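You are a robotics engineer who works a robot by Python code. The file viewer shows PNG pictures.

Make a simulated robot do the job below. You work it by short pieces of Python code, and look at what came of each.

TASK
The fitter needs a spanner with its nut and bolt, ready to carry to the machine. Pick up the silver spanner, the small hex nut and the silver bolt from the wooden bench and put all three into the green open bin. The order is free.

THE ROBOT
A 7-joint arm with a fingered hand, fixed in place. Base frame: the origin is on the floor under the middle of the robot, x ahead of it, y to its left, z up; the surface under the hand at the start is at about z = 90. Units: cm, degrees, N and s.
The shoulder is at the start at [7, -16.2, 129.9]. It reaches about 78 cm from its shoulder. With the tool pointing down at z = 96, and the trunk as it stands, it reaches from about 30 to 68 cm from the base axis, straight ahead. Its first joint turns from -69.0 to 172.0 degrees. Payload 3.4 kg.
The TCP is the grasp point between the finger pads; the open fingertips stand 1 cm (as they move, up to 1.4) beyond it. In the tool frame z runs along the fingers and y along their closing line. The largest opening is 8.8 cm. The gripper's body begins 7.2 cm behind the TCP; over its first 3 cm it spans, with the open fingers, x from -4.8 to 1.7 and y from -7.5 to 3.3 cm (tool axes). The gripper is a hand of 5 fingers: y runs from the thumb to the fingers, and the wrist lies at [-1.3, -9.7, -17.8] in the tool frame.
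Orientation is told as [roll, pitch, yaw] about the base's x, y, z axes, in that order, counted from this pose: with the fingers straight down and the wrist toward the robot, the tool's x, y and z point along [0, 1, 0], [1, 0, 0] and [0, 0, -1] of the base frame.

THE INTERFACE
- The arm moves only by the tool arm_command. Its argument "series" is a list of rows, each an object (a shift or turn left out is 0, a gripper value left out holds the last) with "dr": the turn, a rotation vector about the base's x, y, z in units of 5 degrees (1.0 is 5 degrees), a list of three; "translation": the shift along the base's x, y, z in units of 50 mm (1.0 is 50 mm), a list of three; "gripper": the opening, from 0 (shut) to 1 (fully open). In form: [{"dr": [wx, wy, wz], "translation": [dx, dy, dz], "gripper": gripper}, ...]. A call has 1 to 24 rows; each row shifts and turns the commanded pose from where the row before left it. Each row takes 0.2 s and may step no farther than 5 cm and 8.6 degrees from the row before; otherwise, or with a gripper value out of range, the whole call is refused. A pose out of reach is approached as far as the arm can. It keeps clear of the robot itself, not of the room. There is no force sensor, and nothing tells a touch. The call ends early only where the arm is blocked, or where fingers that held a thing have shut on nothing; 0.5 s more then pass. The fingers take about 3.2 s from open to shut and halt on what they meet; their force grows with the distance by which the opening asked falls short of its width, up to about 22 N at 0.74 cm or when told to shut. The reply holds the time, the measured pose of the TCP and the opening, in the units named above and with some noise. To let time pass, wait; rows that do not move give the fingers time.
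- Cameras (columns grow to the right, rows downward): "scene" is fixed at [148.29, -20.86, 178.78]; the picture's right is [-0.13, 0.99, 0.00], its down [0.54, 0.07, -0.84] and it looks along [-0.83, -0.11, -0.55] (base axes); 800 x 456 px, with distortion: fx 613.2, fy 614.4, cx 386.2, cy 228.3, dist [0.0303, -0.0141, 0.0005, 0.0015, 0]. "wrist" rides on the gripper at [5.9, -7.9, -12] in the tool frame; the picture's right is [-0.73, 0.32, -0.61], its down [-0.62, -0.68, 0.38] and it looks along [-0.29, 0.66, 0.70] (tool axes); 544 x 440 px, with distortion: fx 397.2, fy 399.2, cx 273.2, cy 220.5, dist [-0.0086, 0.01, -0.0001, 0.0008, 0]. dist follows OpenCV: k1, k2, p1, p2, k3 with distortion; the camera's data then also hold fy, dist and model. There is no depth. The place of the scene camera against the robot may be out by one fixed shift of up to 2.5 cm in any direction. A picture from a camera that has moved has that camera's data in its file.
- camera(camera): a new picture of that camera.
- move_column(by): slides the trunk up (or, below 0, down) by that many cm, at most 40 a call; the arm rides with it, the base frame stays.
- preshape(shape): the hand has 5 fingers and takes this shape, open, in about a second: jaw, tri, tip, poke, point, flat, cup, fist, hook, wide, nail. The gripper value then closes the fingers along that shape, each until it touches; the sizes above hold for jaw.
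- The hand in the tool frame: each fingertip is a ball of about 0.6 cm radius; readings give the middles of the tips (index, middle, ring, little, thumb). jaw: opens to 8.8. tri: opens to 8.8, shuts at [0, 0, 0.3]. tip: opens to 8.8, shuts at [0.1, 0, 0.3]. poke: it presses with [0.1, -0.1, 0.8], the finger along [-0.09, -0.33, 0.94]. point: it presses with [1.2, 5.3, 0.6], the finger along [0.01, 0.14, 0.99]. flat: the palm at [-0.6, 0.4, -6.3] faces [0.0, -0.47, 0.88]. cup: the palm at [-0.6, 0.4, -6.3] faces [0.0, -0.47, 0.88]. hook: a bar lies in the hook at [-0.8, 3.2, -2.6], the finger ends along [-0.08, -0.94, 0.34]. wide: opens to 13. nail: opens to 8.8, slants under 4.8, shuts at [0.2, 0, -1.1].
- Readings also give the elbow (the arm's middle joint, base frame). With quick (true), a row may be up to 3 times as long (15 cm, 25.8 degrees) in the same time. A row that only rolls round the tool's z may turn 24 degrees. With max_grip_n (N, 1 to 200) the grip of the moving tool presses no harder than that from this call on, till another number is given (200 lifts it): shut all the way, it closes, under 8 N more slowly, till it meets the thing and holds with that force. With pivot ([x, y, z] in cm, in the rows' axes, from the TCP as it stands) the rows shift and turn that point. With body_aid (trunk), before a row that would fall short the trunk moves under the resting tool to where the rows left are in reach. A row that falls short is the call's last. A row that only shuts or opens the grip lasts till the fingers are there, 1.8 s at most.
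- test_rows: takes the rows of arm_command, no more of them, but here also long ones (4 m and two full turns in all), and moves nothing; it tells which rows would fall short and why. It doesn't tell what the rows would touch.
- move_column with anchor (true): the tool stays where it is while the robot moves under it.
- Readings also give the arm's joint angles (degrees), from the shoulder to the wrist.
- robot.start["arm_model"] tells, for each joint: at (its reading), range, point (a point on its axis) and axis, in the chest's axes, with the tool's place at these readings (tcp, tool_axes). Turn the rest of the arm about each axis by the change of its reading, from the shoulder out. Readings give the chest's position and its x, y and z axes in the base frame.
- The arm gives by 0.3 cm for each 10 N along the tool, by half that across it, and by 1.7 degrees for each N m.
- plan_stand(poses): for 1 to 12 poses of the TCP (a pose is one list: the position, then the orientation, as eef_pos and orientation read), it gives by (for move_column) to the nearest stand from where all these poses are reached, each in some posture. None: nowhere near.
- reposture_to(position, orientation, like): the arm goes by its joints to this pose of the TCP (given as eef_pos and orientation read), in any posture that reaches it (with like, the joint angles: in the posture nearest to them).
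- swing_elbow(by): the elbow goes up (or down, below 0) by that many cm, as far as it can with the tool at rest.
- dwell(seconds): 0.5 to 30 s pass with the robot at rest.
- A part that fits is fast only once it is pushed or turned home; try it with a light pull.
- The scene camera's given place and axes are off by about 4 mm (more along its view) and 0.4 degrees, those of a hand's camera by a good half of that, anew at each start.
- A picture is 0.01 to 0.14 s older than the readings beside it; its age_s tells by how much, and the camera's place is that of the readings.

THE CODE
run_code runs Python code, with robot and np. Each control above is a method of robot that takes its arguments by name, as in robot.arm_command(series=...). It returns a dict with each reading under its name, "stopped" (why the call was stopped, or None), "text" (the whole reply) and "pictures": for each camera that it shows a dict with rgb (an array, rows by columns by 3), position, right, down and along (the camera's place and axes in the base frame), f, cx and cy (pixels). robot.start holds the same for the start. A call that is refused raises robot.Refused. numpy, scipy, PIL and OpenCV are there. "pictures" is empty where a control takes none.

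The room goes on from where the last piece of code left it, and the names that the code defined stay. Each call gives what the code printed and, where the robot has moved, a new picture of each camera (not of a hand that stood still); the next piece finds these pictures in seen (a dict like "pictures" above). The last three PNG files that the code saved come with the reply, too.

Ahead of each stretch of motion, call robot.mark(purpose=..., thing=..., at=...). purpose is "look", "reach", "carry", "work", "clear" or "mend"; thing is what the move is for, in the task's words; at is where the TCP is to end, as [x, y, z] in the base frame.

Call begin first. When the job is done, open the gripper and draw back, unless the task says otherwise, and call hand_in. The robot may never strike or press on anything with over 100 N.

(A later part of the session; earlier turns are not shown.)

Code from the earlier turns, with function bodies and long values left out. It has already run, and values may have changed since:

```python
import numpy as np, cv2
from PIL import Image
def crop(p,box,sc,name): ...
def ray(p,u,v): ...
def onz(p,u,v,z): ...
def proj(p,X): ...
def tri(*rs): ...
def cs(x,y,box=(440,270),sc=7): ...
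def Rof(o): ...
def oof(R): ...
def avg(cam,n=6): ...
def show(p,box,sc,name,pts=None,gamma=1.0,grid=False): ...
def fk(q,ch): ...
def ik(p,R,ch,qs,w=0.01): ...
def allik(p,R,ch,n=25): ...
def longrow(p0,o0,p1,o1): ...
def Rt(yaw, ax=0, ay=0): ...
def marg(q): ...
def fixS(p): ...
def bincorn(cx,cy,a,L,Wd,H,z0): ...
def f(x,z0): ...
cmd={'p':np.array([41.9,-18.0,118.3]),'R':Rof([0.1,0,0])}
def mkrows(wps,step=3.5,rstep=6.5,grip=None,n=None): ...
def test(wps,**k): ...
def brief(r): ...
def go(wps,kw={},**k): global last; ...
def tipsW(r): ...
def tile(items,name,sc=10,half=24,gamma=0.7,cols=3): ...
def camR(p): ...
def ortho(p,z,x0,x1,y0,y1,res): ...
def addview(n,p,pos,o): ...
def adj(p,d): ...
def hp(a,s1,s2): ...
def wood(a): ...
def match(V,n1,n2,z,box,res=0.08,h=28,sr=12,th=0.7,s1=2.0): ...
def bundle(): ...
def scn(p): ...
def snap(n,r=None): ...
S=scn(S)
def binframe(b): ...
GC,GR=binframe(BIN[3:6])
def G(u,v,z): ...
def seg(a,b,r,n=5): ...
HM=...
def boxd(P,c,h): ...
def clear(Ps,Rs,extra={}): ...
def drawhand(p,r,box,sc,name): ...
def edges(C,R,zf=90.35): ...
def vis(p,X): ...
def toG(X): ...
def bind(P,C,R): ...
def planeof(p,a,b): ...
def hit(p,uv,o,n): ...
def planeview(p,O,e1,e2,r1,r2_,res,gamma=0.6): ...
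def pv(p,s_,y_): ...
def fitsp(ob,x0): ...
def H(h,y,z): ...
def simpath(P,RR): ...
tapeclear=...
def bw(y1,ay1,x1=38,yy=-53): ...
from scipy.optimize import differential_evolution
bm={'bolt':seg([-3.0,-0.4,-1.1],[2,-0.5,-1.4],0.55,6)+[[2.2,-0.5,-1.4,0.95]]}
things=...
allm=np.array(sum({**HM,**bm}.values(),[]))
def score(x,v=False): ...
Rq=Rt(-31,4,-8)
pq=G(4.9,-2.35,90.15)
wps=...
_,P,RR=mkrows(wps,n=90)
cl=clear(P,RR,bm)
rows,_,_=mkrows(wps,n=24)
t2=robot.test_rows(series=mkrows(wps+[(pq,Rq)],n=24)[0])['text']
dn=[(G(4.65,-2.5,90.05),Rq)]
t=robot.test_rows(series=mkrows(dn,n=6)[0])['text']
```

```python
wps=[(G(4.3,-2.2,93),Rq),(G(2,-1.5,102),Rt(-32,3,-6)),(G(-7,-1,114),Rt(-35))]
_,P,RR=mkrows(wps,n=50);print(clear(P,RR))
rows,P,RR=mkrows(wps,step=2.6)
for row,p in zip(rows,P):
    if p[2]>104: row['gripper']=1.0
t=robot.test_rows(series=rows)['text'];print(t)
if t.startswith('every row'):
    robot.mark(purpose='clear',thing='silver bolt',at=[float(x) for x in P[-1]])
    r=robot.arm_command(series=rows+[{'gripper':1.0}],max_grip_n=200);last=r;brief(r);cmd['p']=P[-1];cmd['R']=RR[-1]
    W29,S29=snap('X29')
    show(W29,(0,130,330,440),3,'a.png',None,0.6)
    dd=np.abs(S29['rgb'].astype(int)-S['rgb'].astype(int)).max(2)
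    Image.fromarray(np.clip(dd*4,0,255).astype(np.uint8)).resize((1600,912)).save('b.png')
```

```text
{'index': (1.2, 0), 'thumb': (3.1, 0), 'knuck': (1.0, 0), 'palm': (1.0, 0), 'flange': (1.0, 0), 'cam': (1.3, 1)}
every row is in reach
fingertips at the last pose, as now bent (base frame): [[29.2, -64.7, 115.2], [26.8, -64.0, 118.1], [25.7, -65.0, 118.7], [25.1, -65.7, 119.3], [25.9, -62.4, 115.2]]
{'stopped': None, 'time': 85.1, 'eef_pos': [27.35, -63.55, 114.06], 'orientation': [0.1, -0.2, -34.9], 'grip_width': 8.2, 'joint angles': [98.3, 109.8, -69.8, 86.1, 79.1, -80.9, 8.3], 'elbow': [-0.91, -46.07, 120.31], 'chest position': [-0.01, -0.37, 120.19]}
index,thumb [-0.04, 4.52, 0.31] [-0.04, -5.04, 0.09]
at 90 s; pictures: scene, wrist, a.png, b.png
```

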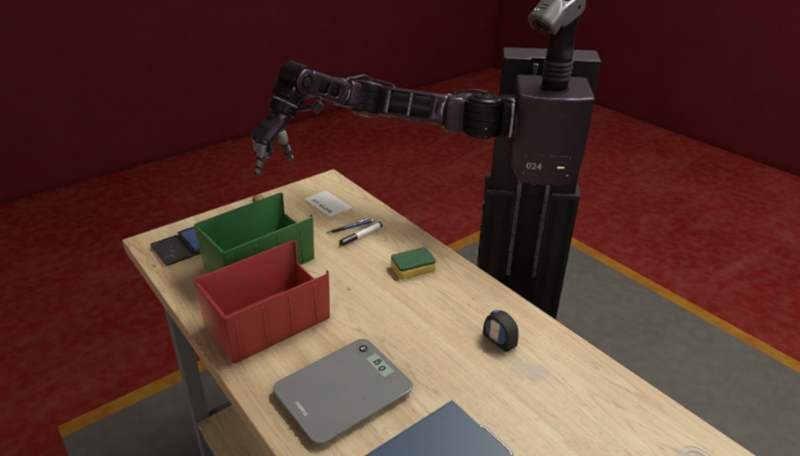

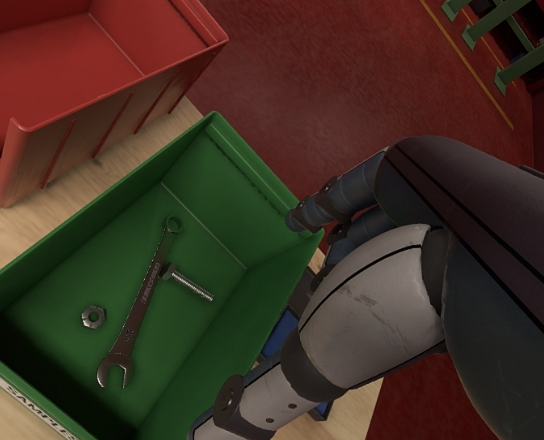

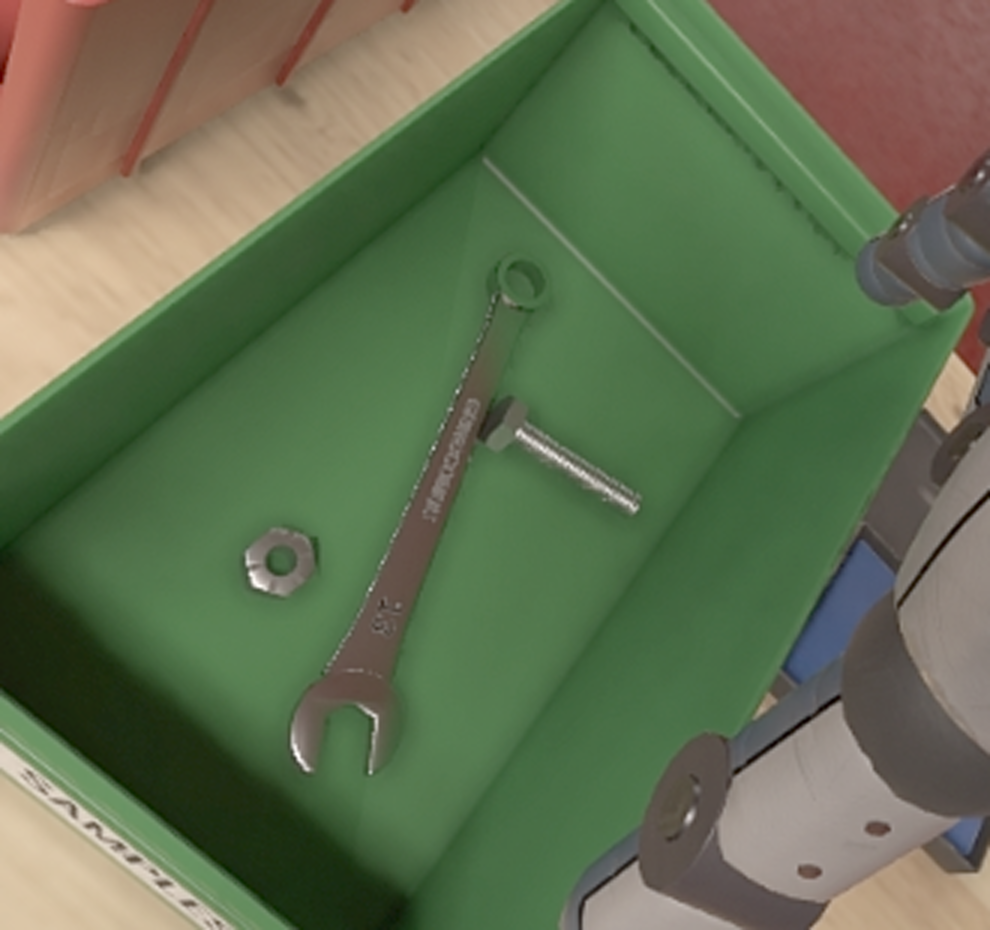

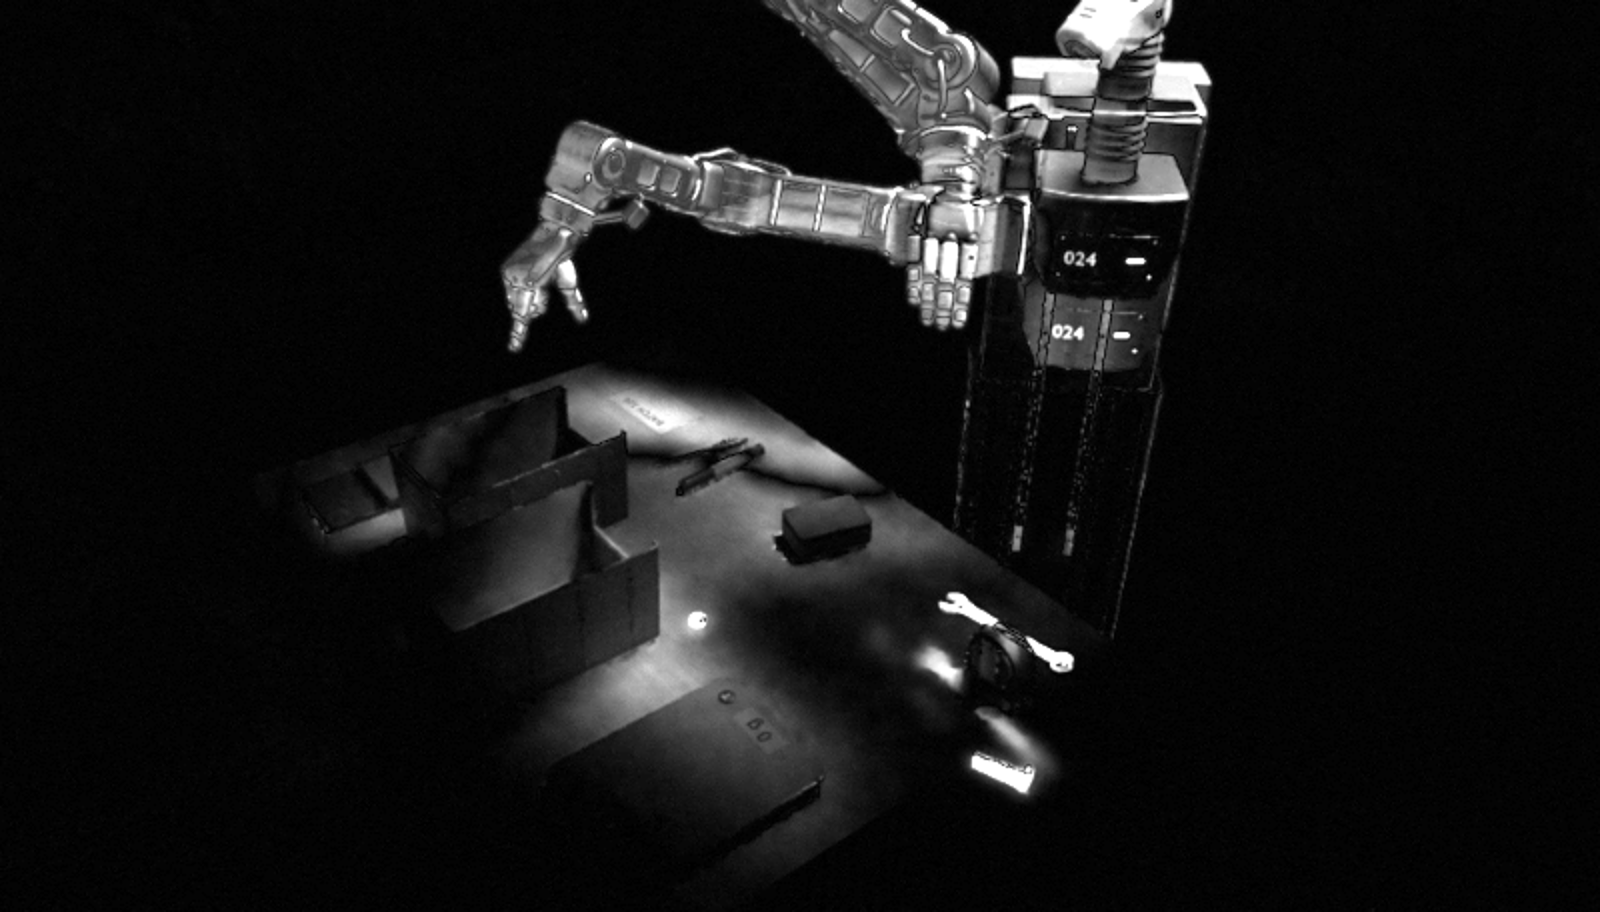

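Request:
hand_in()

```text
Handed in.
```

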